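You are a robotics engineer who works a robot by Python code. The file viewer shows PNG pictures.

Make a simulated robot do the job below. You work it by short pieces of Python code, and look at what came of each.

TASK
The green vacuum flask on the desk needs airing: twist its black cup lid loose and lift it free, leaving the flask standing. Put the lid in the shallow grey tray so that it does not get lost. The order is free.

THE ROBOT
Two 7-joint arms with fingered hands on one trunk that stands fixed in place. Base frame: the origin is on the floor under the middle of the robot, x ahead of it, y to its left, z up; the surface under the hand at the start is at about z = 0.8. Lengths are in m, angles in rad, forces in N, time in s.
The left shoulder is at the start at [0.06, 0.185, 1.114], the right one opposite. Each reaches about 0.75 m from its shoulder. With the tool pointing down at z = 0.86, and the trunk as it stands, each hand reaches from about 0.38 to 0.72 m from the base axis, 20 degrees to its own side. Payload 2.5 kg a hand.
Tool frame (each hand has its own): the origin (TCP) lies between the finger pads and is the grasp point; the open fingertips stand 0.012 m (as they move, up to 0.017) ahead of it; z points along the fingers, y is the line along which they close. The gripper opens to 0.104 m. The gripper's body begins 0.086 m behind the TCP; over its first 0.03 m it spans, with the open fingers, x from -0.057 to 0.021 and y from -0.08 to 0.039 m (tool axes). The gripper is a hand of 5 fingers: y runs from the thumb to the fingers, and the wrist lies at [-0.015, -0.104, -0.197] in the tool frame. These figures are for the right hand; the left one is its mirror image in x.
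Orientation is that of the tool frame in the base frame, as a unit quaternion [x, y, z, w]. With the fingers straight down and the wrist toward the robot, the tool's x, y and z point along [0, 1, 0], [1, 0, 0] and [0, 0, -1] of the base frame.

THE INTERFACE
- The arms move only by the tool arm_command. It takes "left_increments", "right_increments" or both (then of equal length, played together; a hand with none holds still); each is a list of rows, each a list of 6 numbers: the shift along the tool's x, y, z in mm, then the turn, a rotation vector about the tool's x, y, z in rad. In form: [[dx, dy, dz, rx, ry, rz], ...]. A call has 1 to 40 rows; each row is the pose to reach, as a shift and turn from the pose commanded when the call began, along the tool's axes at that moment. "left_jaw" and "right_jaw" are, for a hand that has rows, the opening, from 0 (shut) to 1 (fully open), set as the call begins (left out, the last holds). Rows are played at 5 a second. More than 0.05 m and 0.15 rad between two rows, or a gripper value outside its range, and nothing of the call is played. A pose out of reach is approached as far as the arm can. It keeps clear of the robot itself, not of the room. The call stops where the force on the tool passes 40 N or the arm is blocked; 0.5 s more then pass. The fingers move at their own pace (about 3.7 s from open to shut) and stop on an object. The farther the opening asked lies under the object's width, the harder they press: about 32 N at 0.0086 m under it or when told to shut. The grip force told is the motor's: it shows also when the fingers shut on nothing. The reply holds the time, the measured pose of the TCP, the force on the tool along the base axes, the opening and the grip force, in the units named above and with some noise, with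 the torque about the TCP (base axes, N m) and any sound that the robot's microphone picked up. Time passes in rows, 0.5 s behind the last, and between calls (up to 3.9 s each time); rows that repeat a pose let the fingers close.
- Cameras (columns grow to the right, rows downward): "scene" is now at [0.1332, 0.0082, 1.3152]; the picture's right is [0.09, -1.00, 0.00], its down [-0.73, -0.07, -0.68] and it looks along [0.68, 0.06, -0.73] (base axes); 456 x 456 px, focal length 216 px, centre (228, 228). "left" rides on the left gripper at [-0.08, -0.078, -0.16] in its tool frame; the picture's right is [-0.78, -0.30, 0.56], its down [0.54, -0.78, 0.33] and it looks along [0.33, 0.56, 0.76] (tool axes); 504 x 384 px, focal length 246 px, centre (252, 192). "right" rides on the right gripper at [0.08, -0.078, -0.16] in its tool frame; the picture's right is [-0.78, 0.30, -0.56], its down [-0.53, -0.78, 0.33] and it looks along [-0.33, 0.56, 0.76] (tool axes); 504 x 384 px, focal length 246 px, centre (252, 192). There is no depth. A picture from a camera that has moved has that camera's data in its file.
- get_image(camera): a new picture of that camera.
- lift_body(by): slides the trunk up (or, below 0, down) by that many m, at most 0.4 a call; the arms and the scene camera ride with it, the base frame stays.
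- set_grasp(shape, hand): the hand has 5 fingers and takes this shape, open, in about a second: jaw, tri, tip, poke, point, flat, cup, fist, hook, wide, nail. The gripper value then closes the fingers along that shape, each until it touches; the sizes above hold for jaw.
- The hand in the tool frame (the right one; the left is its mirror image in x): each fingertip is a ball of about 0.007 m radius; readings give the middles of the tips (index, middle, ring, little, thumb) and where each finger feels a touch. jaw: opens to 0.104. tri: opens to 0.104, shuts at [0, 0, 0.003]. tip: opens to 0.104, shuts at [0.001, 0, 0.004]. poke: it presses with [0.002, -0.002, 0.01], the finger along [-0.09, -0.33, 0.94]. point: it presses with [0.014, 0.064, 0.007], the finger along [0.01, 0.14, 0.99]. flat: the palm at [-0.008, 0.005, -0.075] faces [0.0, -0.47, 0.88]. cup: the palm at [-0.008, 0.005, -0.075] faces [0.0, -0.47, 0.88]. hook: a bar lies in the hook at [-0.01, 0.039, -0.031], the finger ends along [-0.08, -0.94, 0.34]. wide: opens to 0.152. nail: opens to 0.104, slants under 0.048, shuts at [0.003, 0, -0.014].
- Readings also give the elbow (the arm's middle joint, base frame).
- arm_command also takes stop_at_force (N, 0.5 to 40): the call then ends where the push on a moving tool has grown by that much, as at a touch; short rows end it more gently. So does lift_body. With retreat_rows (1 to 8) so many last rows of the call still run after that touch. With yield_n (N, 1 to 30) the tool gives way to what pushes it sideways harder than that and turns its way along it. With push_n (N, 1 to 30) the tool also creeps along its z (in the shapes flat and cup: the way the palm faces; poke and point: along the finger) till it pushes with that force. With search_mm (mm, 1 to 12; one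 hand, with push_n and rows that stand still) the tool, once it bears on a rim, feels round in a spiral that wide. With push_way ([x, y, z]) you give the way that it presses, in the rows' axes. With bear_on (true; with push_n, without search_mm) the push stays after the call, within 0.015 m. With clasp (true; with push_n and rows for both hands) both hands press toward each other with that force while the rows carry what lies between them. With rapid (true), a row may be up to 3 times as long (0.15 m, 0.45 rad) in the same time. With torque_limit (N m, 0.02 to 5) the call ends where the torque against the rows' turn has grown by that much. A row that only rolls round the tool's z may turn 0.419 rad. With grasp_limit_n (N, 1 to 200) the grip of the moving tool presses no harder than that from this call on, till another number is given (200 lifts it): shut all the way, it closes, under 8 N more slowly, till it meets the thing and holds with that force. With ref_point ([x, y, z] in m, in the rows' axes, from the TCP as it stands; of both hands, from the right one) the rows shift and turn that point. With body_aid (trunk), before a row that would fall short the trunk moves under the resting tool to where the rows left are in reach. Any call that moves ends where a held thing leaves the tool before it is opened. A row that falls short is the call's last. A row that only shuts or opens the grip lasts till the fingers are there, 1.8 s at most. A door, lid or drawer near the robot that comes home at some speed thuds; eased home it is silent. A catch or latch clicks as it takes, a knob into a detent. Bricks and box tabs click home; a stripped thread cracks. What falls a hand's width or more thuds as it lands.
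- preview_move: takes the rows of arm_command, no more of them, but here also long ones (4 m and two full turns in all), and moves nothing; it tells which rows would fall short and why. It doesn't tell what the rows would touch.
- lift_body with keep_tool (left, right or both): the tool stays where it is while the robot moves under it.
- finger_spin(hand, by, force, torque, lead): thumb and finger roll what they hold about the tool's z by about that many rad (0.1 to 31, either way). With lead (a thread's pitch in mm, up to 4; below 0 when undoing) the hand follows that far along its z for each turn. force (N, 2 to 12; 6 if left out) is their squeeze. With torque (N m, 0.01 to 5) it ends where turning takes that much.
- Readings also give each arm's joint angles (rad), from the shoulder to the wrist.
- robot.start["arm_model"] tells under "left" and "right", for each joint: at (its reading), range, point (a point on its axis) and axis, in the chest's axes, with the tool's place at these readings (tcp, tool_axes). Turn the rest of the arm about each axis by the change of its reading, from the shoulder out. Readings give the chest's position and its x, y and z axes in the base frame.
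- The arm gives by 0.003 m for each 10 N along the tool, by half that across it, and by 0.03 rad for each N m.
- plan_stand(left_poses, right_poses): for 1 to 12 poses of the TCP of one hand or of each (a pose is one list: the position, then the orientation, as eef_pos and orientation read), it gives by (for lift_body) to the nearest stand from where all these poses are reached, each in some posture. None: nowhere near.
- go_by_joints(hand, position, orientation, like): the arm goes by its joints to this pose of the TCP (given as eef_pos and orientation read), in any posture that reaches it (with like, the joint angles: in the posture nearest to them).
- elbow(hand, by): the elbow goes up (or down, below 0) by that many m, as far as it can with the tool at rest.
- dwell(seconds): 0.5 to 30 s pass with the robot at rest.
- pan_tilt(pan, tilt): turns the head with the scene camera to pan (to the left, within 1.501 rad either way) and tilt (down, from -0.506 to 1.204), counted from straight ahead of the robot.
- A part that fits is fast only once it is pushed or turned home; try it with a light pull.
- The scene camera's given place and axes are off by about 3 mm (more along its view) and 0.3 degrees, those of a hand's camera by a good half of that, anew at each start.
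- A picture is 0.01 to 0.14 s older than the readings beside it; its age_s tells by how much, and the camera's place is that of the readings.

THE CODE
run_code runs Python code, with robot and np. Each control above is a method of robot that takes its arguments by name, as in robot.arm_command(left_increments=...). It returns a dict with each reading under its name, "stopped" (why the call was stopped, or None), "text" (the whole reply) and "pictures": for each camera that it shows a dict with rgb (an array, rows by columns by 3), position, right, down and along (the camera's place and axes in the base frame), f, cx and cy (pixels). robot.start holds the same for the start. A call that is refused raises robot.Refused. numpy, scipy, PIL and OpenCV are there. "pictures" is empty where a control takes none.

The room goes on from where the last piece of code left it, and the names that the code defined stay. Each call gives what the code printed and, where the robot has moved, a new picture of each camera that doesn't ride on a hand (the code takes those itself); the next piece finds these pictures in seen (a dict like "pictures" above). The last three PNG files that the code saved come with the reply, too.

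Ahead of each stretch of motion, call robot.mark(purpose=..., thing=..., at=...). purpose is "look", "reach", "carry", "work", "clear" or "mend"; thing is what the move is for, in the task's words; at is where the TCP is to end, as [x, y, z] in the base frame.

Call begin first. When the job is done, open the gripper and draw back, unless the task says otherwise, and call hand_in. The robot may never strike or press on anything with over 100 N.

Request:
begin()

```text
The code runs in /workdir/runs/start0.
time_s: 0.0
left_eef_pos: [0.4656, 0.2619, 1.199]
left_orientation: [0.706, 0.708, 0.0, -0.001]
left_wrist_force: [-0.6, -0.2, 0.9]
left_ft_torque: [-0.04, 0.0, -0.01]
left_width: 0.1034
left_grip_force: 0.1
left_shape: jaw
left_fingertips: [[-0.006, 0.0583, 0.003], [0.0108, 0.0591, 0.0042], [0.0279, 0.06, 0.0001], [0.0425, 0.057, -0.0188], [0.0003, -0.0596, 0.0022]]
left_joint angles: [1.866, 0.794, -0.817, 1.445, 1.234, -2.014, 0.48]
left_elbow: [0.2459, 0.3653, 1.1842]
right_eef_pos: [0.3523, -0.1508, 1.2361]
right_orientation: [0.707, 0.707, 0.001, 0.0]
right_wrist_force: [-0.1, 0.4, -0.5]
right_ft_torque: [0.01, -0.03, 0.0]
right_width: 0.1037
right_grip_force: 0.0
right_shape: jaw
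right_fingertips: [[0.0064, 0.0584, 0.0031], [-0.0116, 0.0592, 0.0041], [-0.0286, 0.0586, 0.0001], [-0.0434, 0.0573, -0.0193], [0.0003, -0.0592, 0.0014]]
right_joint angles: [-0.047, 2.48, 0.915, 1.737, -0.93, 1.452, -2.332]
right_elbow: [0.0813, -0.338, 1.3356]
trunk travel left (down, up): [-0.669, 0.181]
chest position: [0.0026, 0.0011, 1.1151]
chest axes: [[1.0, 0.0004, -0.003], [-0.0004, 1.0, -0.0005], [0.003, 0.0005, 1.0]]
head pan, tilt: [0.094, 0.819]
at 0 s; pictures: scene
```

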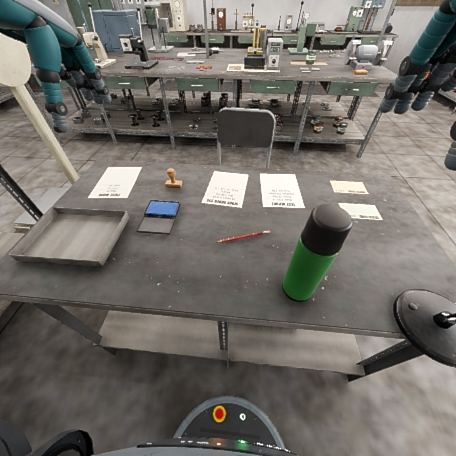

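```python
from PIL import Image
import cv2, json
print(robot.start.keys())
print(robot.start['text'])
print(robot.start['arm_model'])
def save(p,name,s=2):
    im=Image.fromarray(p['rgb']); im=im.resize((im.width*s,im.height*s),Image.LANCZOS); im.save(name)
P={}
for c in ['scene','left','right']:
    r=robot.get_image(camera=c)
    P[c]=r['pictures'][c]
    print(c,{k:v for k,v in P[c].items() if k!='rgb'})
    save(P[c],c+'.png',3 if c=='scene' else 2)
```

```text
dict_keys(['stopped', 'text', 'time_s', 'left_eef_pos', 'left_orientation', 'left_wrist_force', 'left_ft_torque', 'left_width', 'left_grip_force', 'left_shape', 'left_fingertips', 'left_joint angles', 'left_elbow', 'right_eef_pos', 'right_orientation', 'right_wrist_force', 'right_ft_torque', 'right_width', 'right_grip_force', 'right_shape', 'right_fingertips', 'right_joint angles', 'right_elbow', 'trunk travel left (down, up)', 'chest position', 'chest axes', 'head pan, tilt', 'pictures', 'arm_model'])
time_s: 0.0
left_eef_pos: [0.4656, 0.2619, 1.199]
left_orientation: [0.706, 0.708, 0.0, -0.001]
left_wrist_force: [-0.6, -0.2, 0.9]
left_ft_torque: [-0.04, 0.0, -0.01]
left_width: 0.1034
left_grip_force: 0.1
left_shape: jaw
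left_fingertips: [[-0.006, 0.0583, 0.003], [0.0108, 0.0591, 0.0042], [0.0279, 0.06, 0.0001], [0.0425, 0.057, -0.0188], [0.0003, -0.0596, 0.0022]]
left_joint angles: [1.866, 0.794, -0.817, 1.445, 1.234, -2.014, 0.48]
left_elbow: [0.2459, 0.3653, 1.1842]
right_eef_pos: [0.3523, -0.1508, 1.2361]
right_orientation: [0.707, 0.707, 0.001, 0.0]
right_wrist_force: [-0.1, 0.4, -0.5]
right_ft_torque: [0.01, -0.03, 0.0]
right_width: 0.1037
right_grip_force: 0.0
right_shape: jaw
right_fingertips: [[0.0064, 0.0584, 0.0031], [-0.0116, 0.0592, 0.0041], [-0.0286, 0.0586, 0.0001], [-0.0434, 0.0573, -0.0193], [0.0003, -0.0592, 0.0014]]
right_joint angles: [-0.047, 2.48, 0.915, 1.737, -0.93, 1.452, -2.332]
right_elbow: [0.0813, -0.338, 1.3356]
trunk travel left (down, up): [-0.669, 0.181]
chest position: [0.0026, 0.0011, 1.1151]
chest axes: [[1.0, 0.0004, -0.003], [-0.0004, 1.0, -0.0005], [0.003, 0.0005, 1.0]]
head pan, tilt: [0.094, 0.819]
{'left': {'at': [1.86611, 0.79412, -0.81647, 1.44513, 1.2343, -2.01481, 0.48066], 'range': [[-1.15192, 2.96706], [-0.40143, 2.56563], [-2.56563, 2.56563], [0.03491, 2.51327], [-2.86234, 2.86234], [-2.00713, 2.00713], [-3.00197, 3.00197]], 'point': [[0.0567, 0.1243, 0.0002], [0.0567, 0.1845, 0.0002], [0.111, 0.2423, 0.0169], [0.2435, 0.3668, 0.0721], [0.2868, 0.3482, 0.1416], [0.3522, 0.2757, 0.2849], [0.3855, 0.2758, 0.2411]], 'axis': [[0.0, -1.0, -0.0005], [-0.2939, -0.0004, 0.9558], [-0.6699, -0.7132, -0.2063], [0.6811, -0.4797, -0.5532], [-0.3772, 0.4178, -0.8266], [-0.3675, -0.8867, -0.2805], [-0.6057, -0.0007, 0.7957]], 'slides': [False, False, False, False, False, False, False], 'tcp': [0.4576, 0.2609, 0.0882], 'tool_axes': [[-0.0005, 1.0, 0.0005], [1.0, 0.0005, 0.0049], [0.0049, 0.0005, -1.0]]}, 'right': {'at': [-0.048, 2.48064, 0.91473, 1.73713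, -0.92956, 1.45176, -2.33106], 'range': [[-1.15192, 2.96706], [-0.40143, 2.56563], [-2.56563, 2.56563], [0.03491, 2.51327], [-2.86234, 2.86234], [-2.00713, 2.00713], [-3.00197, 3.00197]], 'point': [[0.0567, -0.1253, 0.0001], [0.0567, -0.1855, 0.0], [0.0596, -0.2353, 0.0639], [0.0789, -0.3389, 0.2221], [0.132, -0.2903, 0.2654], [0.239, -0.1657, 0.3212], [0.2723, -0.1657, 0.2775]], 'axis': [[0.0, -1.0, -0.0005], [-0.999, 0.0, 0.045], [0.0355, -0.6143, 0.7883], [-0.7748, 0.4813, 0.41], [0.6167, 0.7183, 0.322], [-0.5752, 0.6904, -0.4387], [0.6068, 0.0005, -0.7948]], 'slides': [False, False, False, False, False, False, False], 'tcp': [0.3447, -0.1505, 0.1247], 'tool_axes': [[0.001, 1.0, 0.0015], [1.0, -0.0011, 0.0063], [0.0063, 0.0015, -1.0]]}}
scene {'position': array([0.1332, 0.0082, 1.3152]), 'right': array([ 9.490e-02, -9.955e-01,  2.000e-04]), 'down': array([-0.7293, -0.0696, -0.6807]), 'along': array([ 0.6776,  0.0645, -0.7326]), 'f': 215.9, 'cx': 228.0, 'cy': 228.0, 'age_s': 0.044}
left {'position': array([0.3873, 0.1816, 1.3585]), 'right': array([-0.2958, -0.7763, -0.5566]), 'down': array([-0.7779,  0.534 , -0.3314]), 'along': array([ 0.5546,  0.335 , -0.7618]), 'f': 245.7, 'cx': 252.0, 'cy': 192.0, 'age_s': 0.029}
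right {'position': array([ 0.2749, -0.0684,  1.3983]), 'right': array([ 0.2954, -0.7765,  0.5564]), 'down': array([-0.777 , -0.5342, -0.333 ]), 'along': array([ 0.5558, -0.334 , -0.7612]), 'f': 245.7, 'cx': 252.0, 'cy': 192.0, 'age_s': 0.021}
at 0 s; pictures: scene.png, left.png, right.png
```

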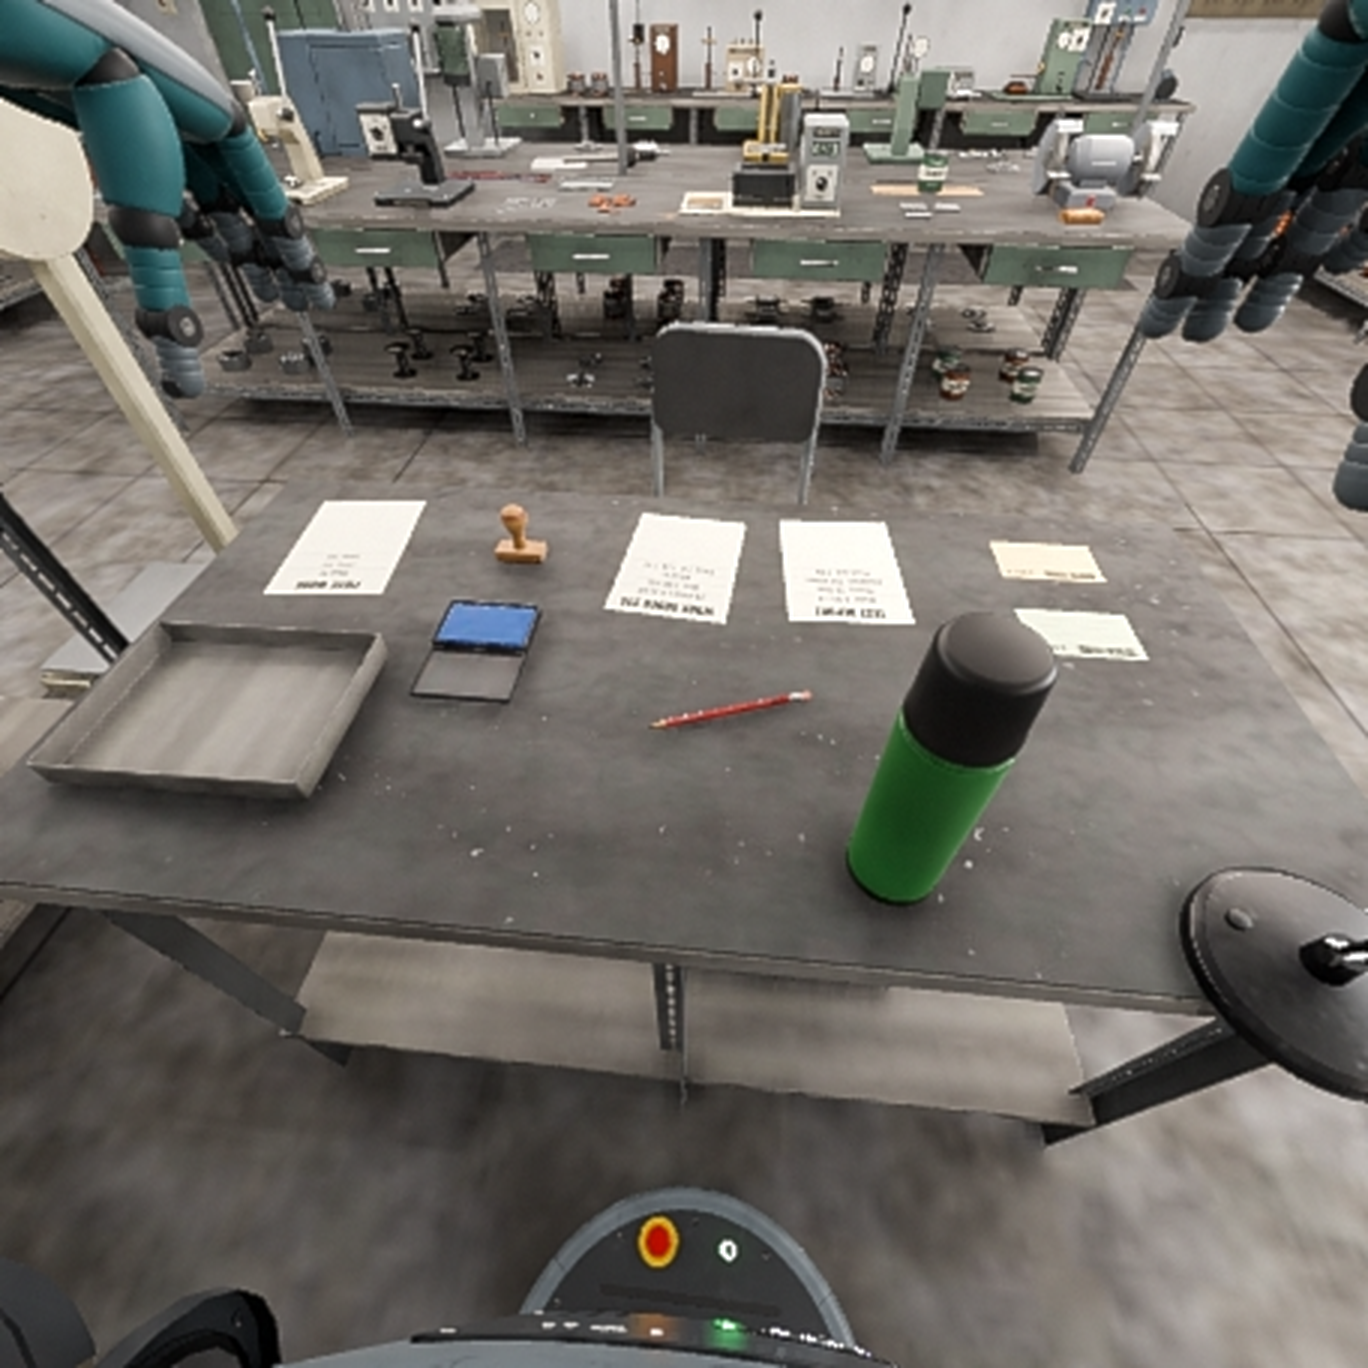

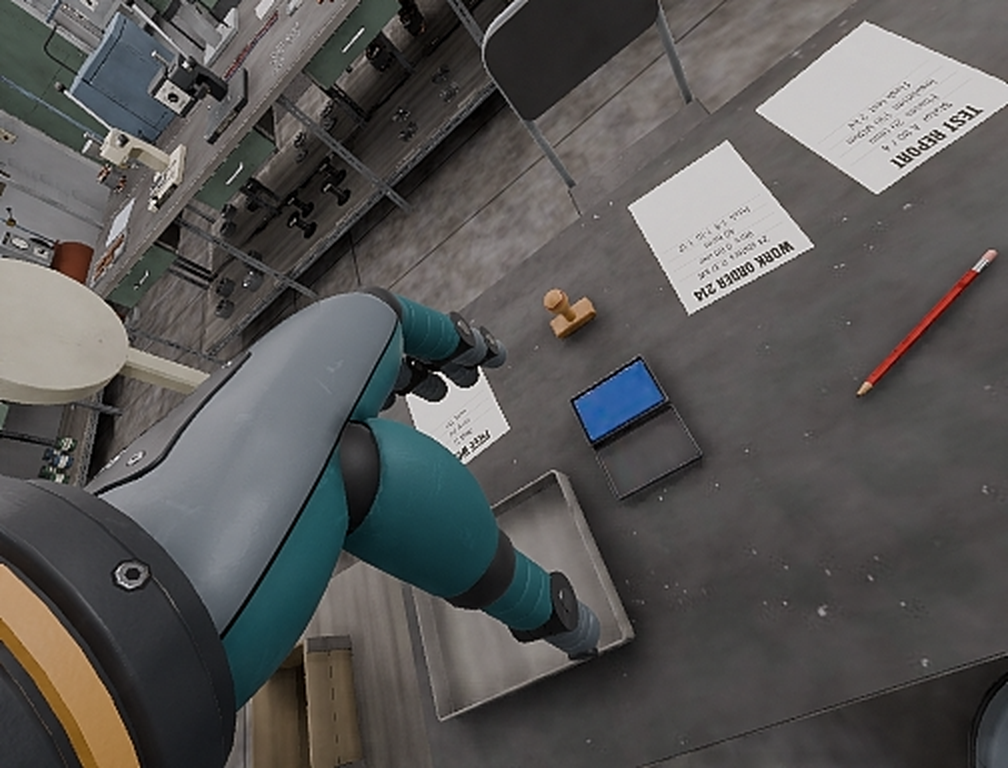

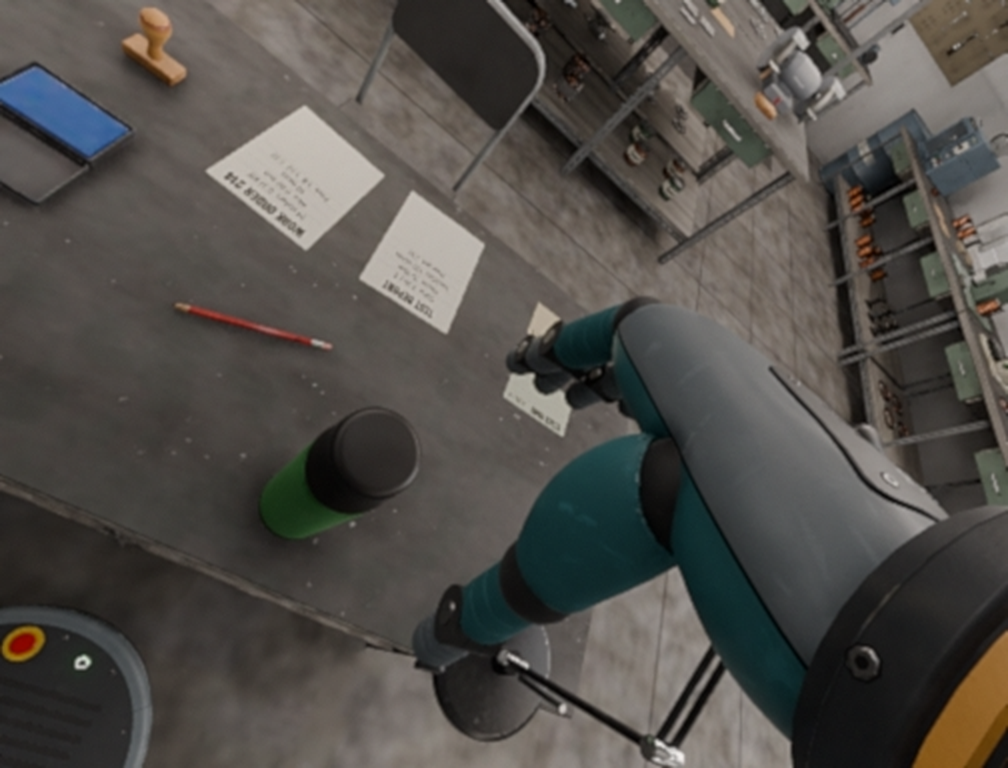

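```python
def ray(p,u,v):
    d=p['along']+p['right']*(u-p['cx'])/p['f']+p['down']*(v-p['cy'])/p['f']
    return np.array(p['position']),d/np.linalg.norm(d)
def tri(obs):
    A=np.zeros((3,3));b=np.zeros(3)
    rs=[ray(*o) for o in obs]
    for o,d in rs:
        M=np.eye(3)-np.outer(d,d);A+=M;b+=M@o
    x=np.linalg.solve(A,b)
    return x.round(4),[round(float(np.linalg.norm(np.cross(x-o,d))),4) for o,d in rs]
def onz(p,u,v,z):
    o,d=ray(p,u,v);return o+d*(z-o[2])/d[2]
def proj(p,X):
    X=np.atleast_2d(X)-p['position']
    z=X@p['along']
    return np.stack([p['cx']+p['f']*(X@p['right'])/z,p['cy']+p['f']*(X@p['down'])/z],1)
S,L,R=P['scene'],P['left'],P['right']
for s,l,r in [((651,727),(857,396),(176,306)),((811,694),(994,253),(331,346)),((605,608),(689,314),(207,171)),((725,623),(815,246),(306,249)),((745,523),(727,140),(384,175)),((645,513),(628,207),(305,106))]:
    print(tri([(S,s[0]/3,s[1]/3),(L,l[0]/2,l[1]/2),(R,r[0]/2,r[1]/2)]))
print('lid top',tri([(S,997/3,650/3),(R,377/2,452/2)]))
print('tray nr top',tri([(S,308/3,787/3),(L,634/2,636/2)]))
print('tray fr top',tri([(S,381/3,632/3),(L,553/2,469/2)]))
print('tray nl top',tri([(S,28/3,764/3),(L,440/2,720/2)]))
def crop(p,box,s,name):
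    im=Image.fromarray(p['rgb']).crop(box);im=im.resize((im.width*s,im.height*s),Image.BICUBIC);im.save(name)
crop(S,(265,190,375,310),9,'a.png')
crop(R,(120,190,230,280),9,'b.png')
```

```text
(array([0.541 , 0.0809, 0.8045]), [0.0017, 0.0015, 0.0015])
(array([ 0.5977, -0.0802,  0.8096]), [0.0016, 0.0023, 0.0008])
(array([0.7203, 0.1607, 0.8041]), [0.0011, 0.0011, 0.0004])
(array([0.7053, 0.0149, 0.8061]), [0.0009, 0.0012, 0.0004])
(array([ 0.911 , -0.0026,  0.8084]), [0.0015, 0.0016, 0.0012])
(array([0.926 , 0.1417, 0.8057]), [0.003, 0.0027, 0.0006])
lid top (array([ 0.4052, -0.1401,  1.0661]), [0.0008, 0.0008])
tray nr top (array([0.427 , 0.3785, 0.8255]), [0.0027, 0.0027])
tray fr top (array([0.622 , 0.3893, 0.8351]), [0.002, 0.002])
tray nl top (array([0.4234, 0.6399, 0.8322]), [0.0018, 0.0018])
at 0 s; pictures: a.png, b.png
```

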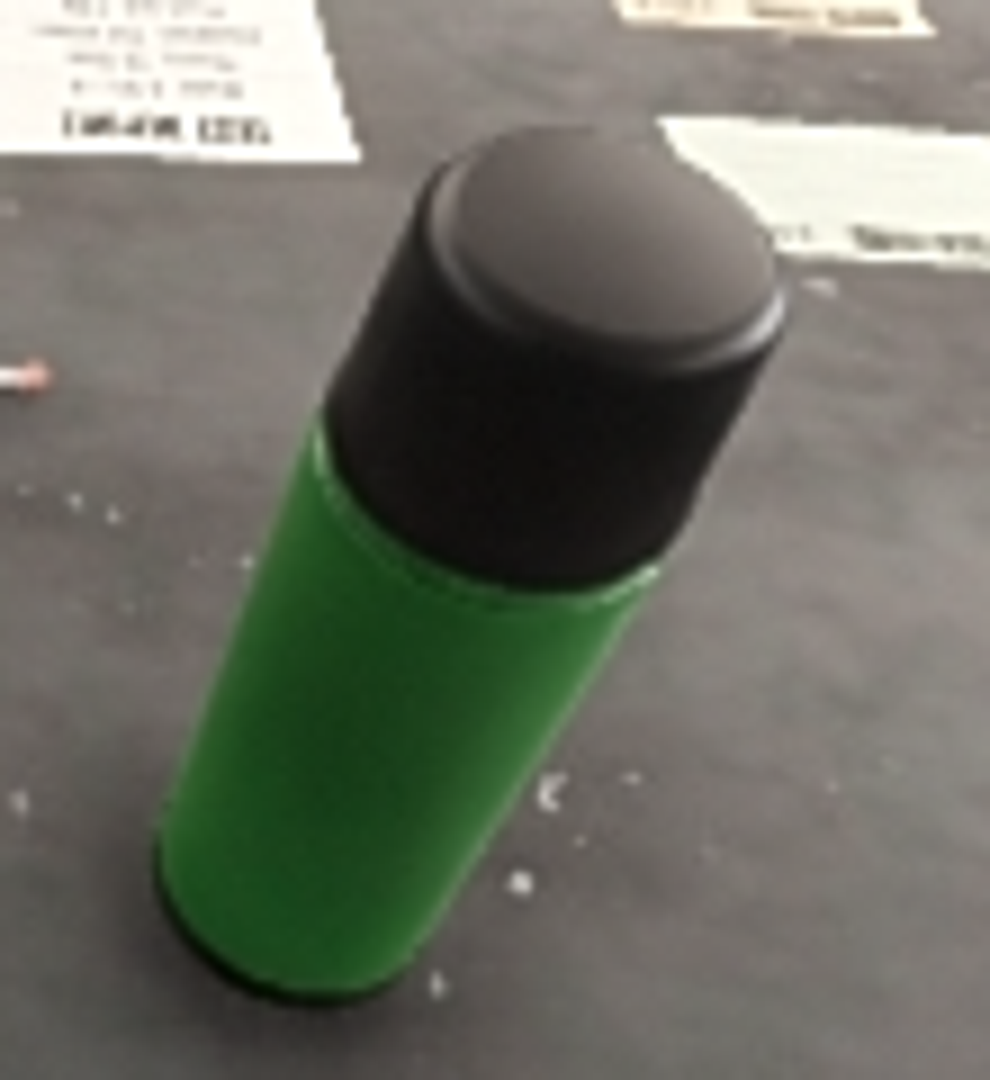

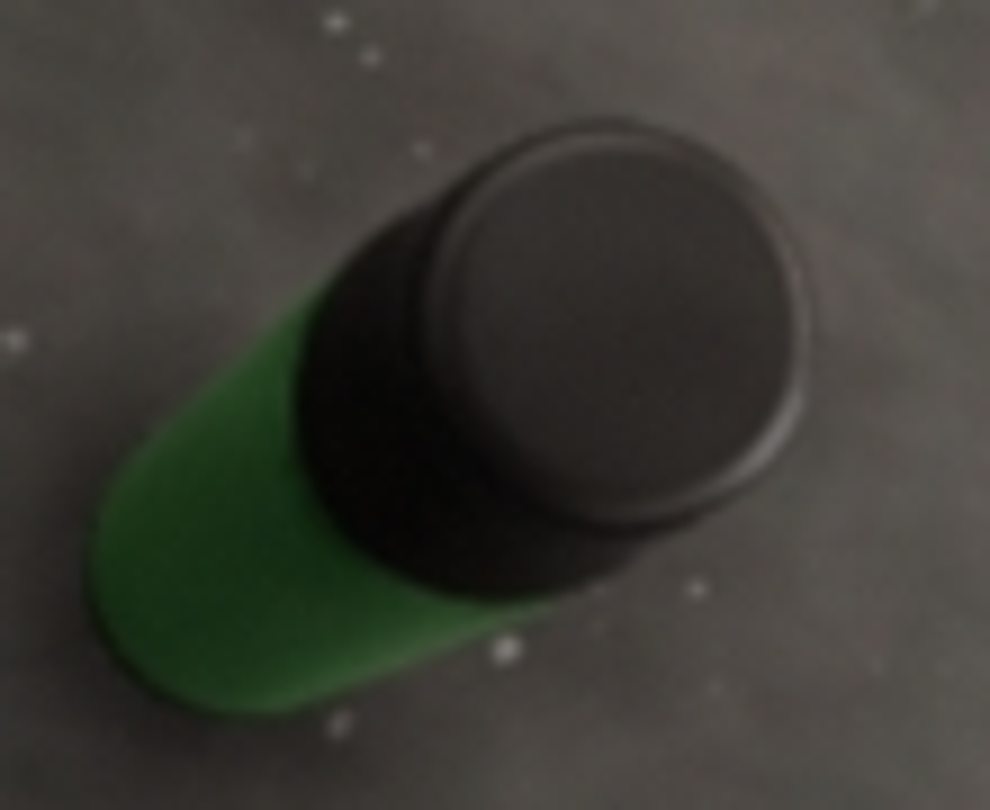

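```python
from scipy.optimize import least_squares
def cS(pts): return np.array(pts)/9+[265,190]
def cR(pts): return np.array(pts)/9+[120,190]
botS=cS([(153,865),(170,920),(215,970),(270,998),(320,1007),(375,997)])
botR=cR([(85,570),(100,635),(150,690),(230,718)])
lidbS=cS([(326,425),(340,475),(390,530),(460,572),(540,592),(610,587),(655,560)])
lidbR=cR([(297,390),(305,470),(345,540),(410,585),(490,600),(560,590),(320,305),(380,235)])
topS=cS([(455,215),(480,160),(560,128),(680,160),(750,225),(770,290),(740,330),(660,345),(560,320),(485,270)])
topR=cR([(455,320),(490,205),(600,155),(720,195),(785,300),(770,420),(650,497),(540,465),(475,390)])
sideS=cS([(300,465),(245,610),(190,765),(620,635),(540,760),(450,900)])
sideR=cR([(280,325),(200,395),(140,447),(500,628),(420,660),(330,695)])
def res(q):
    x,y,rb,z1,r1,z2,r2,z0=q;c=np.array([x,y]);out=[]
    for p,pts,z,r in [(S,botS,z0,rb),(R,botR,z0,rb),(S,lidbS,z1,r1),(R,lidbR,z1,r1),(S,topS,z2,r2),(R,topR,z2,r2)]:
        for u,v in pts: out.append(np.linalg.norm(onz(p,u,v,z)[:2]-c)-r)
    for p,pts in [(S,sideS),(R,sideR)]:
        for u,v in pts:
            o,d=ray(p,u,v);n=np.array([-d[1],d[0]]);n/=np.linalg.norm(n);out.append(abs((c-o[:2])@n)-rb)
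    return np.array(out)
s=least_squares(res,[.405,-.14,.036,1.0,.035,1.066,.028,.805]);print(s.x.round(4),np.abs(s.fun).max(),s.fun.std())
s2=least_squares(lambda q:res(list(q)+[.803]),[.405,-.14,.036,1.0,.035,1.066,.028]);print(s2.x.round(4),np.abs(s2.fun).max(),s2.fun.std())
for n,(u,v) in dict(nl=(28,764),nr=(308,787),fr=(381,632),fl=(163,622)).items(): print(n,onz(S,u/3,v/3,.832).round(3))
for u,v in [(0,884),(600,942),(1200,1000),(1368,830),(1150,520)]: print('desk',onz(S,u/3,v/3,.803).round(3))
print('lamp stem',tri([(S,1330/3,958/3),(R,508/2,660/2)]))
print('lamp base',[onz(S,u/3,v/3,.815).round(3) for u,v in [(1183,930),(1250,870),(1260,1050),(1368,1098)]])
crop(R,(190,290,400,384),5,'b.png')
```

```text
[ 0.4062 -0.141   0.0372  1.0039  0.0354  1.0671  0.0276  0.8175] 0.002030401775901681 0.0010164302264276523
[ 0.409  -0.1426  0.0367  1.0018  0.0369  1.064   0.028 ] 0.0050726380665536 0.0016729991253193104
nl [0.424 0.638 0.832]
nr [0.424 0.371 0.832]
fr [0.626 0.39  0.832]
fl [0.619 0.639 0.832]
desk [0.324 0.603 0.803]
desk [0.324 0.093 0.803]
desk [ 0.324 -0.359  0.803]
desk [ 0.488 -0.571  0.803]
desk [ 0.984 -0.572  0.803]
lamp stem (array([ 0.3495, -0.4461,  0.8358]), [0.004, 0.004])
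lamp base [array([ 0.372, -0.36 ,  0.815]), array([ 0.43 , -0.437,  0.815]), array([ 0.29 , -0.377,  0.815]), array([ 0.267, -0.434,  0.815])]
at 0 s; pictures: b.png
```

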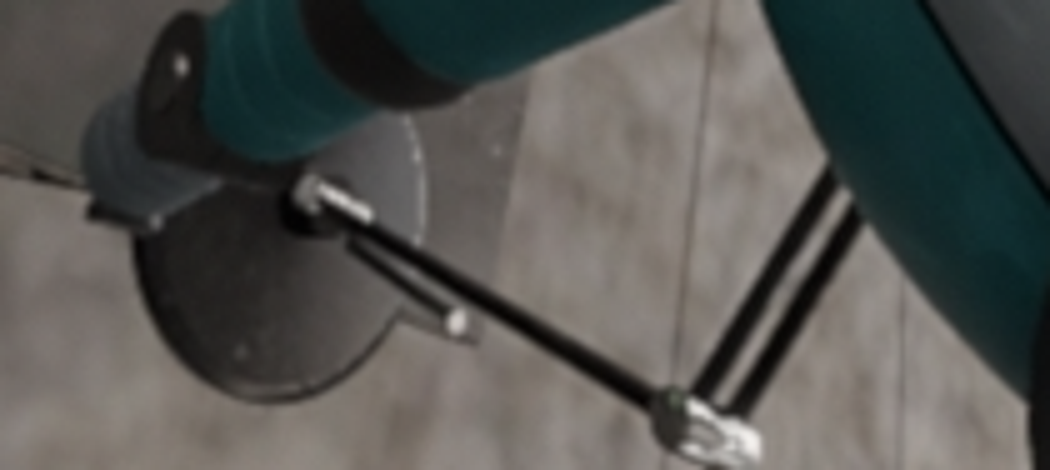

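```python
robot.mark(purpose='look',thing='green vacuum flask and the desk lamp beside it',at=robot.start['right_eef_pos'])
r=robot.pan_tilt(pan=-0.7,tilt=0.7)
print(r['text'])
S2=robot.get_image(camera='scene')['pictures']['scene'];save(S2,'a.png',3)
print({k:v for k,v in S2.items() if k!='rgb'})
```

```text
time_s: 1.5
left_eef_pos: [0.4655, 0.2614, 1.1993]
left_orientation: [0.707, 0.707, 0.0, -0.001]
left_wrist_force: [-0.3, -0.4, 0.1]
left_ft_torque: [-0.05, -0.06, 0.0]
left_width: 0.1034
left_grip_force: 0.0
left_shape: jaw
left_fingertips: [[-0.006, 0.0583, 0.003], [0.0108, 0.0591, 0.0042], [0.0279, 0.06, 0.0001], [0.0425, 0.057, -0.0188], [0.0003, -0.0596, 0.0022]]
left_joint angles: [1.868, 0.792, -0.817, 1.443, 1.234, -2.016, 0.482]
left_elbow: [0.2463, 0.3683, 1.1869]
right_eef_pos: [0.352, -0.1511, 1.2356]
right_orientation: [0.707, 0.707, 0.001, 0.0]
right_wrist_force: [0.5, -0.7, 0.6]
right_ft_torque: [0.01, -0.01, 0.01]
right_width: 0.1037
right_grip_force: 0.0
right_shape: jaw
right_fingertips: [[0.0064, 0.0584, 0.0031], [-0.0116, 0.0592, 0.0041], [-0.0286, 0.0586, 0.0001], [-0.0434, 0.0573, -0.0193], [0.0003, -0.0592, 0.0014]]
right_joint angles: [-0.047, 2.48, 0.915, 1.738, -0.93, 1.452, -2.332]
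right_elbow: [0.0813, -0.338, 1.3356]
trunk travel left (down, up): [-0.669, 0.181]
chest position: [0.0026, 0.001, 1.1151]
chest axes: [[1.0, 0.0, -0.0029], [0.0, 1.0, -0.0004], [0.0029, 0.0004, 1.0]]
head pan, tilt: [-0.698, 0.7]
{'position': array([ 0.1189, -0.0541,  1.325 ]), 'right': array([-0.6428, -0.766 ,  0.0022]), 'down': array([-0.496 ,  0.4141, -0.7632]), 'along': array([ 0.5837, -0.4917, -0.6461]), 'f': 215.9, 'cx': 228.0, 'cy': 228.0, 'age_s': 0.047}
at 2 s; pictures: scene, a.png
```

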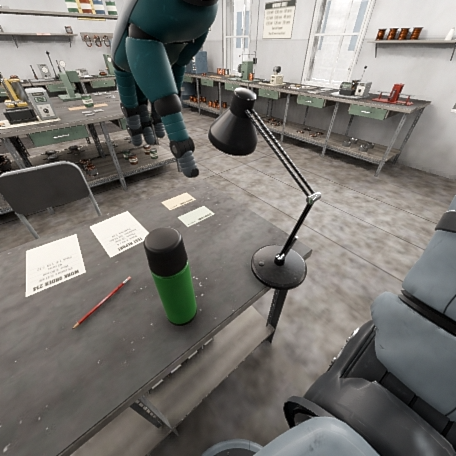

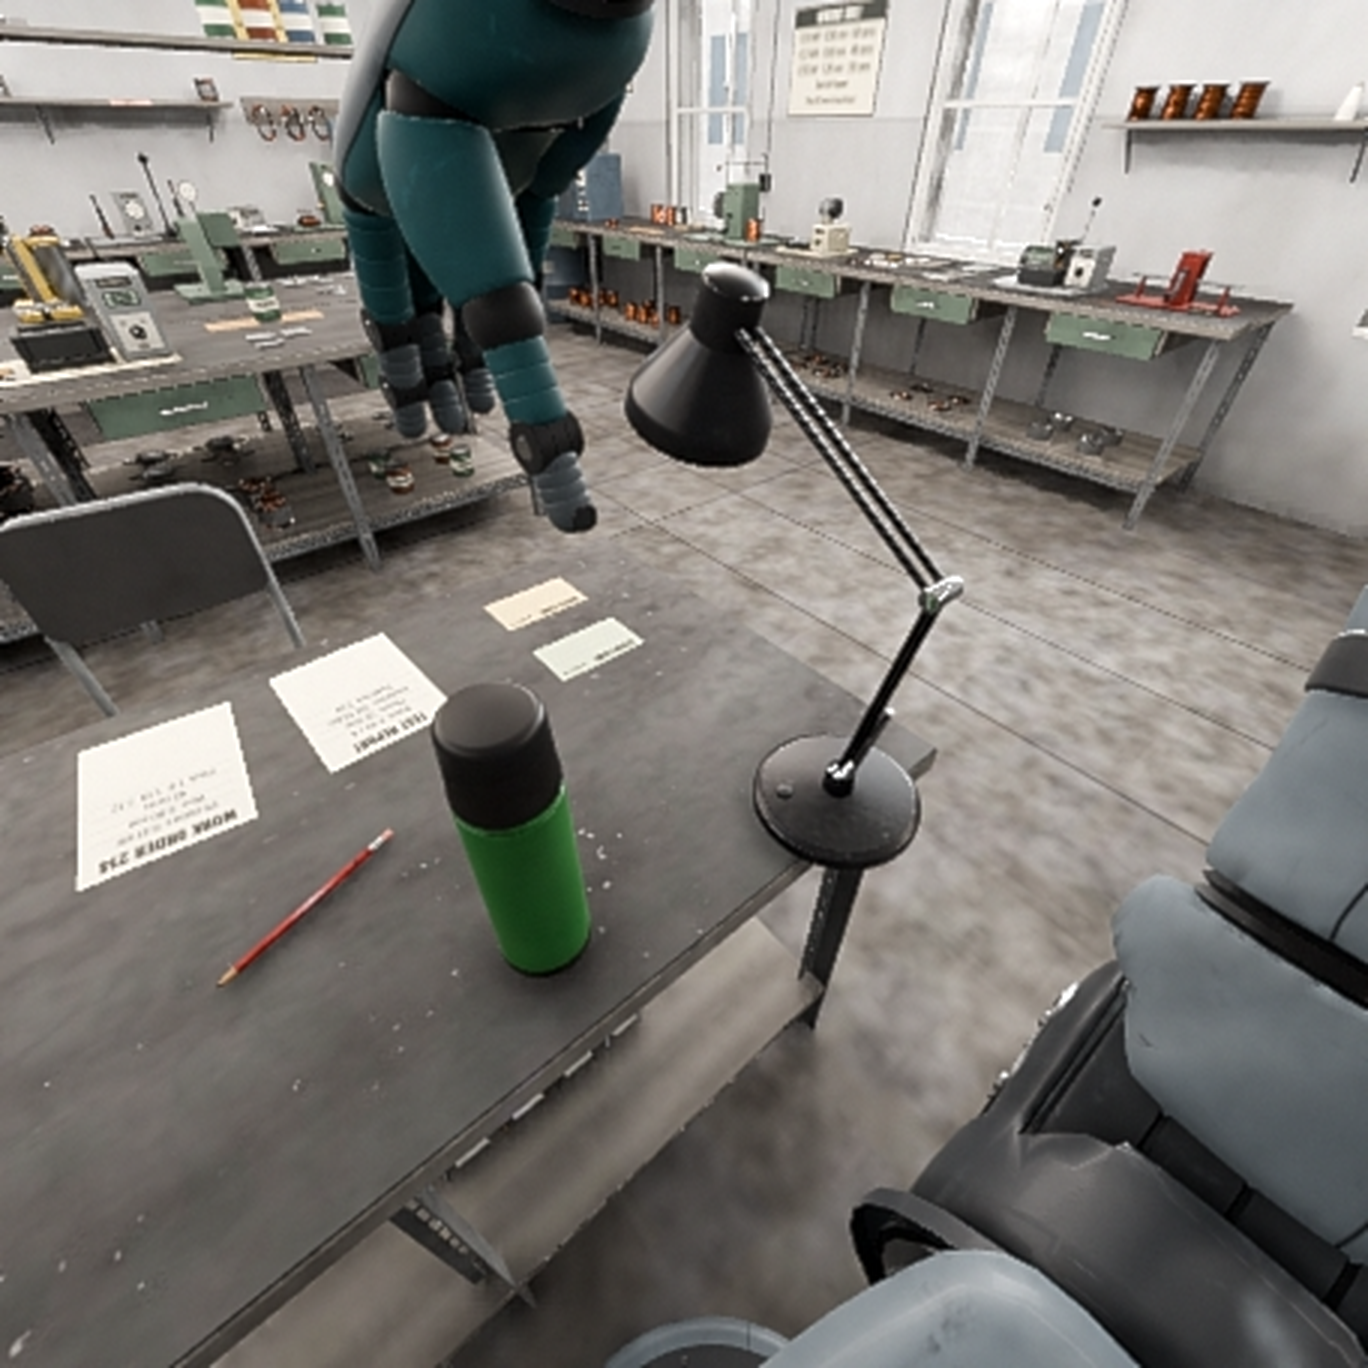

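```python
print('stem',tri([(S2,840/3,772/3),(R,508/2,658/2),(S,1330/3,952/3)]))
print('joint',tri([(S2,932/3,600/3),(R,655/2,747/2)]))
for uv in [(742,335),(735,275),(700,430),(628,400)]:
    o,d=ray(S2,uv[0]/3,uv[1]/3)
    print(uv,[(o+d*(y-o[1])/d[1]).round(3) for y in (-.40,-.44,-.48)])
from scipy.spatial.transform import Rotation as Rot, Slerp
AM=robot.start['arm_model']
def fk(hand,q,chest=np.array([0.0026,0.001,1.1151])):
    m=AM[hand];Rm=np.eye(3);t=np.zeros(3);pts=[]
    for i in range(7):
        p=np.array(m['point'][i]);a=np.array(m['axis'][i]);a=a/np.linalg.norm(a)
        pts.append(Rm@p+t+chest)
        Ri=Rot.from_rotvec(a*(q[i]-m['at'][i])).as_matrix()
        t=t+Rm@(p-Ri@p);Rm=Rm@Ri
    return Rm@np.array(m['tcp'])+t+chest,Rm@np.array(m['tool_axes']).T,np.array(pts)
for h in ['left','right']:
    p,Rm,pts=fk(h,AM[h]['at']);print(p,Rm.round(3),pts.round(3),sep='\n')
    print(np.linalg.norm(pts[3]-pts[1]),np.linalg.norm(pts[5]-pts[3]),Rm.T@(pts[5]-p),Rm.T@(pts[6]-p))
crop(S2,(130,215,220,335),9,'a.png')
```

```text
stem (array([ 0.35  , -0.4435,  0.8449]), [0.0061, 0.0017, 0.0064])
joint (array([ 0.3034, -0.4411,  1.0744]), [0.0014, 0.0014])
(742, 335) [array([ 0.469, -0.4  ,  1.221]), array([ 0.51 , -0.44 ,  1.209]), array([ 0.55 , -0.48 ,  1.197])]
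(735, 275) [array([ 0.479, -0.4  ,  1.255]), array([ 0.52 , -0.44 ,  1.247]), array([ 0.562, -0.48 ,  1.239])]
(700, 430) [array([ 0.511, -0.4  ,  1.147]), array([ 0.556, -0.44 ,  1.126]), array([ 0.601, -0.48 ,  1.106])]
(628, 400) [array([ 0.607, -0.4  ,  1.147]), array([ 0.664, -0.44 ,  1.127]), array([ 0.72 , -0.48 ,  1.106])]
[0.4602 0.2619 1.2033]
[[-0.     1.     0.005]
 [ 1.     0.     0.   ]
 [ 0.     0.005 -1.   ]]
[[0.059 0.125 1.115]
 [0.059 0.186 1.115]
 [0.114 0.243 1.132]
 [0.246 0.368 1.187]
 [0.289 0.349 1.257]
 [0.355 0.277 1.4  ]
 [0.388 0.277 1.356]]
0.2707344455365811 0.2557317735440787 [ 0.01495105 -0.10442877 -0.19720906] [ 0.0150125  -0.07134334 -0.15324584]
[ 0.3473 -0.1495  1.2398]
[[ 0.001  1.     0.006]
 [ 1.    -0.001  0.002]
 [ 0.002  0.006 -1.   ]]
[[ 0.059 -0.124  1.115]
 [ 0.059 -0.184  1.115]
 [ 0.062 -0.234  1.179]
 [ 0.082 -0.338  1.337]
 [ 0.135 -0.289  1.38 ]
 [ 0.242 -0.165  1.436]
 [ 0.275 -0.165  1.393]]
0.27083723894619804 0.25583404777316093 [-0.01501095 -0.10444533 -0.19718871] [-0.0150432  -0.07142064 -0.15327892]
at 2 s; pictures: a.png
```

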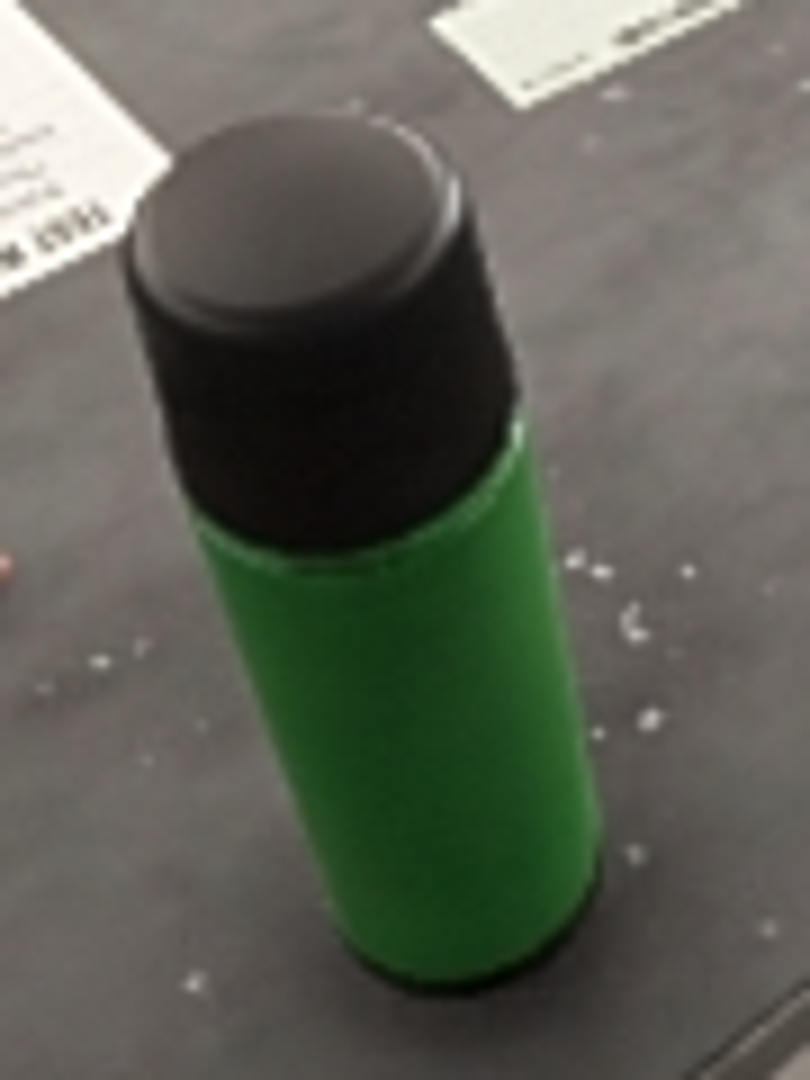

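```python
def c2(pts): return np.array(pts)/9+[130,215]
side2=c2([(220,600),(260,715),(305,845),(540,500),(562,630),(585,760)])
lidb2=c2([(195,510),(240,543),(310,556),(390,540),(465,495),(515,425)])
top2=c2([(147,250),(190,160),(300,113),(390,135),(432,195),(390,262),(290,305),(195,298)])
lside2=c2([(140,335),(160,420),(485,280),(505,350)]); lsideS=cS([(400,245),(360,335),(745,400),(705,480)])
def res2(q):
    x,y,rb,z1,r1,z2,r2,z0=q;c=np.array([x,y]);out=list(res(q))
    for p,pts,z,r in [(S2,lidb2,z1,r1),(S2,top2,z2,r2)]:
        for u,v in pts: out.append(np.linalg.norm(onz(p,u,v,z)[:2]-c)-r)
    for u,v in side2:
        o,d=ray(S2,u,v);n=np.array([-d[1],d[0]]);n/=np.linalg.norm(n);out.append(abs((c-o[:2])@n)-rb)
    return np.array(out)
s=least_squares(res2,s.x);print(s.x.round(4),s.fun.std())
c=s.x[:2]
for p,pts in [(S2,lside2),(S,lsideS)]:
    for u,v in pts:
        o,d=ray(p,u,v);n=np.array([-d[1],d[0]]);n/=np.linalg.norm(n);t=((c-o[:2])@d[:2])/(d[:2]@d[:2]);print(round((c-o[:2])@n,4),round(o[2]+t*d[2],3))
CH0=np.array([0.0026,0.001,1.1151])
def ik(hand,p,Rm,q0,chest=CH0,w=0.002,extra=None):
    rg=np.array(AM[hand]['range'])
    def f(q):
        pp,RR,pts=fk(hand,q,chest)
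        e=[pp-p,0.3*Rot.from_matrix(RR@Rm.T).as_rotvec(),w*(q-q0)]
        if extra: e.append(extra(q,pts))
        return np.concatenate(e)
    r=least_squares(f,np.clip(q0,rg[:,0]+1e-3,rg[:,1]-1e-3),bounds=(rg[:,0],rg[:,1]),max_nfev=60)
    return r.x,np.linalg.norm(r.fun[:6])
def Rside(phi,pitch=0):
    z=np.array([np.cos(phi)*np.cos(pitch),np.sin(phi)*np.cos(pitch),-np.sin(pitch)]);y=np.array([np.sin(phi),-np.cos(phi),0]);return np.stack([np.cross(y,z),y,z],1)
def Rdown(psi):
    y=np.array([np.cos(psi),np.sin(psi),0]);z=np.array([0,0,-1.]);return np.stack([np.cross(y,z),y,z],1)
rng=np.random.default_rng(0)
F=np.array([c[0],c[1],0.9])
for ph in [45,60,75]:
    print('phi',ph)
    rg=np.array(AM['right']['range'])
    for k in range(10):
        q0=np.array(AM['right']['at']) if k==0 else rng.uniform(rg[:,0],rg[:,1])
        q,e=ik('right',F,Rside(np.radians(ph)),q0)
        if e<2e-3: print(k,q.round(2),fk('right',q)[2][[3,5]].round(3).tolist())
```

```text
[ 0.4073 -0.1428  0.0374  1.0032  0.0363  1.0656  0.0277  0.8143] 0.0015846130477517398
-0.0311 1.046
-0.0329 1.022
0.0365 1.036
0.038 1.015
-0.0356 1.047
-0.0366 1.021
0.0317 1.043
0.0331 1.021
phi 45
0 [-0.43  0.74 -0.38  2.23 -1.26 -0.55 -3.  ] [[-0.008, -0.361, 0.921], [0.194, -0.208, 0.885]]
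1 [ 1.35  0.91 -2.57  2.23  2.17  1.64  0.7 ] [[0.227, -0.39, 1.061], [0.194, -0.208, 0.885]]
2 [-0.44 -0.4   0.35  2.23 -1.88  0.66 -2.98] [[-0.03, -0.085, 0.879], [0.194, -0.208, 0.885]]
3 [-0.44 -0.4   0.35  2.23 -1.88  0.66 -2.98] [[-0.03, -0.085, 0.879], [0.194, -0.208, 0.885]]
4 [-0.54  0.33 -0.08  2.23 -0.79 -0.15  2.6 ] [[-0.054, -0.271, 0.885], [0.194, -0.208, 0.885]]
5 [-0.54  0.2  -0.01  2.23 -2.86  0.11 -1.68] [[-0.06, -0.238, 0.878], [0.194, -0.208, 0.885]]
6 [-0.54  0.09  0.05  2.23 -2.23  0.17 -2.37] [[-0.062, -0.21, 0.874], [0.194, -0.208, 0.885]]
7 [-0.54  0.01  0.1   2.23 -2.05  0.24 -2.59] [[-0.061, -0.189, 0.872], [0.194, -0.208, 0.885]]
8 [ 0.9   1.12 -2.    2.23 -1.11 -1.36 -2.61] [[0.16, -0.419, 1.025], [0.194, -0.208, 0.885]]
9 [ 0.55  1.15 -1.6   2.23 -1.16 -1.21 -2.68] [[0.126, -0.423, 1.006], [0.194, -0.208, 0.885]]
phi 60
0 [-0.43  0.85 -0.23  2.13 -1.73 -0.22 -2.35] [[0.001, -0.384, 0.941], [0.218, -0.261, 0.885]]
1 [-0.18 -0.4   0.64  2.13  1.3  -1.16  0.18] [[0.03, -0.09, 0.863], [0.218, -0.261, 0.885]]
2 [ 0.44  1.28 -1.39  2.13 -1.42 -0.83 -2.36] [[0.104, -0.438, 1.031], [0.218, -0.261, 0.885]]
3 [2.97 1.99 2.49 2.13 1.62 0.57 0.74] [[0.054, -0.426, 0.992], [0.218, -0.261, 0.885]]
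4 [-0.47  0.66 -0.08  2.13 -2.86 -0.05 -1.32] [[-0.02, -0.348, 0.915], [0.218, -0.261, 0.885]]
5 [-0.18 -0.4   0.64  2.13  1.29 -1.16  0.18] [[0.03, -0.09, 0.863], [0.218, -0.261, 0.885]]
6 [2.97 1.99 2.49 2.13 1.63 0.57 0.74] [[0.054, -0.426, 0.992], [0.218, -0.261, 0.885]]
8 [-0.18 -0.4   0.64  2.13  1.29 -1.16  0.18] [[0.03, -0.09, 0.863], [0.218, -0.261, 0.885]]
9 [-0.41  0.05  0.29  2.13  1.49 -0.64  0.29] [[-0.03, -0.203, 0.86], [0.218, -0.261, 0.885]]
phi 75
0 [-0.08  1.2  -0.63  1.96 -2.26 -0.44 -1.56] [[0.067, -0.432, 1.005], [0.255, -0.306, 0.885]]
1 [ 1.42  1.22 -2.43  1.96  1.46  0.92  1.27] [[0.16, -0.434, 1.085], [0.255, -0.306, 0.885]]
2 [-0.32  0.39  0.2   1.96 -1.28  0.7  -2.96] [[0.0, -0.291, 0.873], [0.255, -0.306, 0.885]]
3 [-0.07 -0.18  0.64  1.96 -1.73  1.35 -2.91] [[0.058, -0.148, 0.847], [0.255, -0.306, 0.885]]
5 [-0.12 -0.11  0.58  1.96  1.47 -1.26  0.25] [[0.045, -0.166, 0.845], [0.255, -0.306, 0.885]]
7 [-0.34  0.87 -0.15  1.96 -0.28  0.32  2.57] [[0.02, -0.389, 0.942], [0.255, -0.306, 0.885]]
9 [-0.26  1.05 -0.35  1.96  0.44  0.33  1.95] [[0.043, -0.416, 0.975], [0.255, -0.306, 0.885]]
at 2 s; pictures: none, as the robot has not moved
```

```python
C=np.array([0.407,-0.142])
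for dz in [0,0.1]:
  ch=CH0+[0,0,dz]
  for z in [1.04,1.11]:
    print('trunk',dz,'z',z)
    qm,e=ik('left',np.array([*C,z]),Rdown(np.radians(-40)),np.array(AM['left']['at']),ch)
    out={}
    for seq in (range(-40,-161,-20),range(-40,81,20)):
        q=qm
        for a in seq:
            q,e=ik('left',np.array([*C,z]),Rdown(np.radians(a)),q,ch);out[a]=(q.round(2),round(e,4),fk('left',q,ch)[2][3].round(2))
    for a in sorted(out): print(a,*out[a])
def pose(r,h): return np.array(r[h+'_eef_pos']),Rot.from_quat(r[h+'_orientation']).as_matrix()
def rows_from(p0,R0,poses):
    return [[*(R0.T@(p-p0)*1000).tolist(),*Rot.from_matrix(R0.T@Rm).as_rotvec().tolist()] for p,Rm in poses]
def pl(p,Rm): return [*map(float,p),*Rot.from_matrix(Rm).as_quat().tolist()]
print(robot.plan_stand(left_poses=[pl([*C,z],Rdown(np.radians(a))) for a in (-125,-40,45) for z in (1.04,1.10)]+[pl([.5,.49,.845],Rdown(.5))],right_poses=[pl([*C,.9],Rside(np.radians(60)))])['text'])
```

```text
trunk 0 z 1.04
-160 [ 1.84 -0.4  -1.56  0.34  2.38 -1.95 -1.83] 0.029 [0.29 0.06 1.18]
-140 [ 1.8  -0.4  -1.31  0.29  2.14 -1.86 -1.55] 0.0034 [0.29 0.06 1.18]
-120 [ 1.55 -0.22 -0.87  0.85  1.64 -1.75 -0.97] 0.0 [0.32 0.11 1.12]
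-100 [ 1.48 -0.09 -0.9   1.17  1.54 -1.6  -0.52] 0.0 [0.33 0.15 1.11]
-80 [ 1.47 -0.01 -0.96  1.4   1.39 -1.51 -0.07] 0.0 [0.33 0.17 1.1 ]
-60 [ 1.5   0.02 -1.03  1.55  1.22 -1.51  0.38] 0.0 [0.33 0.17 1.11]
-40 [ 1.55 -0.01 -1.1   1.61  1.07 -1.62  0.79] 0.0 [0.33 0.16 1.12]
-20 [ 1.6  -0.1  -1.14  1.59  0.97 -1.79  1.15] 0.0 [0.33 0.14 1.13]
0 [ 1.64 -0.22 -1.17  1.48  0.91 -1.96  1.44] 0.0 [0.32 0.11 1.14]
20 [ 1.79 -0.31 -1.32  1.29  1.08 -2.01  1.78] 0.0 [0.3  0.08 1.18]
40 [ 2.01 -0.4  -1.57  1.08  1.45 -1.95  2.06] 0.0059 [0.28 0.06 1.22]
60 [ 2.04 -0.4  -1.64  1.02  1.63 -2.01  2.34] 0.0319 [0.27 0.06 1.22]
80 [ 2.1  -0.4  -1.76  0.96  1.89 -2.01  2.62] 0.0545 [0.27 0.06 1.23]
trunk 0 z 1.11
-160 [ 2.03 -0.4  -1.81  0.3   2.74 -2.01 -1.82] 0.0451 [0.28 0.06 1.22]
-140 [ 1.97 -0.4  -1.43  0.23  2.37 -1.93 -1.51] 0.0197 [0.28 0.06 1.21]
-120 [ 1.79 -0.32 -0.76  0.54  1.65 -1.85 -1.04] 0.0001 [0.3  0.09 1.18]
-100 [ 1.67 -0.17 -0.8   0.97  1.58 -1.7  -0.54] 0.0 [0.32 0.13 1.16]
-80 [ 1.64 -0.08 -0.86  1.23  1.46 -1.62 -0.1 ] 0.0 [0.33 0.15 1.15]
-60 [ 1.67 -0.05 -0.93  1.38  1.31 -1.61  0.33] 0.0 [0.33 0.16 1.15]
-40 [ 1.73 -0.07 -1.    1.45  1.19 -1.68  0.73] 0.0 [0.32 0.15 1.17]
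-20 [ 1.79 -0.14 -1.06  1.43  1.1  -1.82  1.07] 0.0 [0.32 0.13 1.18]
0 [ 1.85 -0.25 -1.1   1.31  1.04 -1.98  1.36] 0.0 [0.3  0.1  1.19]
20 [ 2.01 -0.34 -1.28  1.11  1.22 -2.01  1.65] 0.0 [0.28 0.08 1.23]
40 [ 2.21 -0.4  -1.57  0.94  1.59 -1.96  1.92] 0.0128 [0.25 0.06 1.26]
60 [ 2.26 -0.4  -1.69  0.91  1.8  -2.01  2.2 ] 0.0403 [0.25 0.06 1.27]
80 [ 2.32 -0.4  -1.86  0.89  2.08 -2.01  2.48] 0.0659 [0.24 0.06 1.28]
trunk 0.1 z 1.04
-160 [ 1.62 -0.4  -1.55  0.39  2.19 -1.83 -1.91] 0.0186 [0.3  0.06 1.23]
-140 [ 1.45 -0.33 -1.02  0.56  1.66 -1.78 -1.51] 0.0001 [0.31 0.08 1.2 ]
-120 [ 1.34 -0.13 -1.02  1.    1.61 -1.58 -1.02] 0.0 [0.32 0.13 1.16]
-100 [ 1.28 -0.   -1.06  1.29  1.48 -1.42 -0.57] 0.0 [0.32 0.17 1.15]
-80 [ 1.28  0.07 -1.12  1.51  1.29 -1.32 -0.1 ] 0.0 [0.32 0.19 1.15]
-60 [ 1.29  0.09 -1.18  1.65  1.06 -1.34  0.39] 0.0 [0.32 0.19 1.15]
-40 [ 1.32  0.04 -1.24  1.72  0.86 -1.49  0.83] 0.0 [0.32 0.18 1.15]
-20 [ 1.33 -0.06 -1.27  1.7   0.73 -1.7   1.18] 0.0 [0.32 0.15 1.16]
0 [ 1.33 -0.19 -1.28  1.59  0.64 -1.91  1.47] 0.0 [0.31 0.12 1.16]
20 [ 1.44 -0.3  -1.37  1.4   0.77 -2.01  1.81] 0.0 [0.31 0.09 1.19]
40 [ 1.65 -0.4  -1.56  1.18  1.12 -1.97  2.17] 0.0033 [0.3  0.06 1.23]
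60 [ 1.7  -0.4  -1.62  1.1   1.33 -2.01  2.45] 0.0279 [0.3  0.06 1.25]
80 [ 1.75 -0.4  -1.69  1.02  1.57 -2.01  2.74] 0.0479 [0.3  0.06 1.26]
trunk 0.1 z 1.11
-160 [ 1.77 -0.4  -1.55  0.36  2.31 -1.92 -1.85] 0.0243 [0.29 0.06 1.26]
-140 [ 1.64 -0.4  -0.92  0.38  1.68 -1.89 -1.51] 0.0002 [0.3  0.07 1.25]
-120 [ 1.48 -0.18 -0.91  0.92  1.64 -1.7  -0.97] 0.0 [0.32 0.12 1.2 ]
-100 [ 1.42 -0.06 -0.95  1.22  1.53 -1.54 -0.53] 0.0 [0.33 0.15 1.19]
-80 [ 1.41  0.02 -1.    1.45  1.36 -1.46 -0.07] 0.0 [0.33 0.17 1.18]
-60 [ 1.44  0.04 -1.07  1.6   1.18 -1.47  0.39] 0.0 [0.33 0.18 1.19]
-40 [ 1.48  0.01 -1.14  1.66  1.01 -1.58  0.81] 0.0 [0.33 0.17 1.2 ]
-20 [ 1.52 -0.09 -1.18  1.64  0.9  -1.77  1.17] 0.0 [0.33 0.14 1.21]
0 [ 1.54 -0.21 -1.21  1.53  0.83 -1.95  1.46] 0.0 [0.32 0.11 1.22]
20 [ 1.7  -0.3  -1.34  1.34  1.01 -2.01  1.81] 0.0 [0.31 0.09 1.25]
40 [ 1.91 -0.4  -1.56  1.12  1.36 -1.95  2.11] 0.0045 [0.29 0.06 1.3 ]
60 [ 1.94 -0.4  -1.63  1.06  1.54 -2.01  2.39] 0.0299 [0.28 0.06 1.3 ]
80 [ 2.   -0.4  -1.73  0.98  1.79 -2.01  2.66] 0.0516 [0.28 0.06 1.31]
by: None
at 2 s; pictures: scene
```

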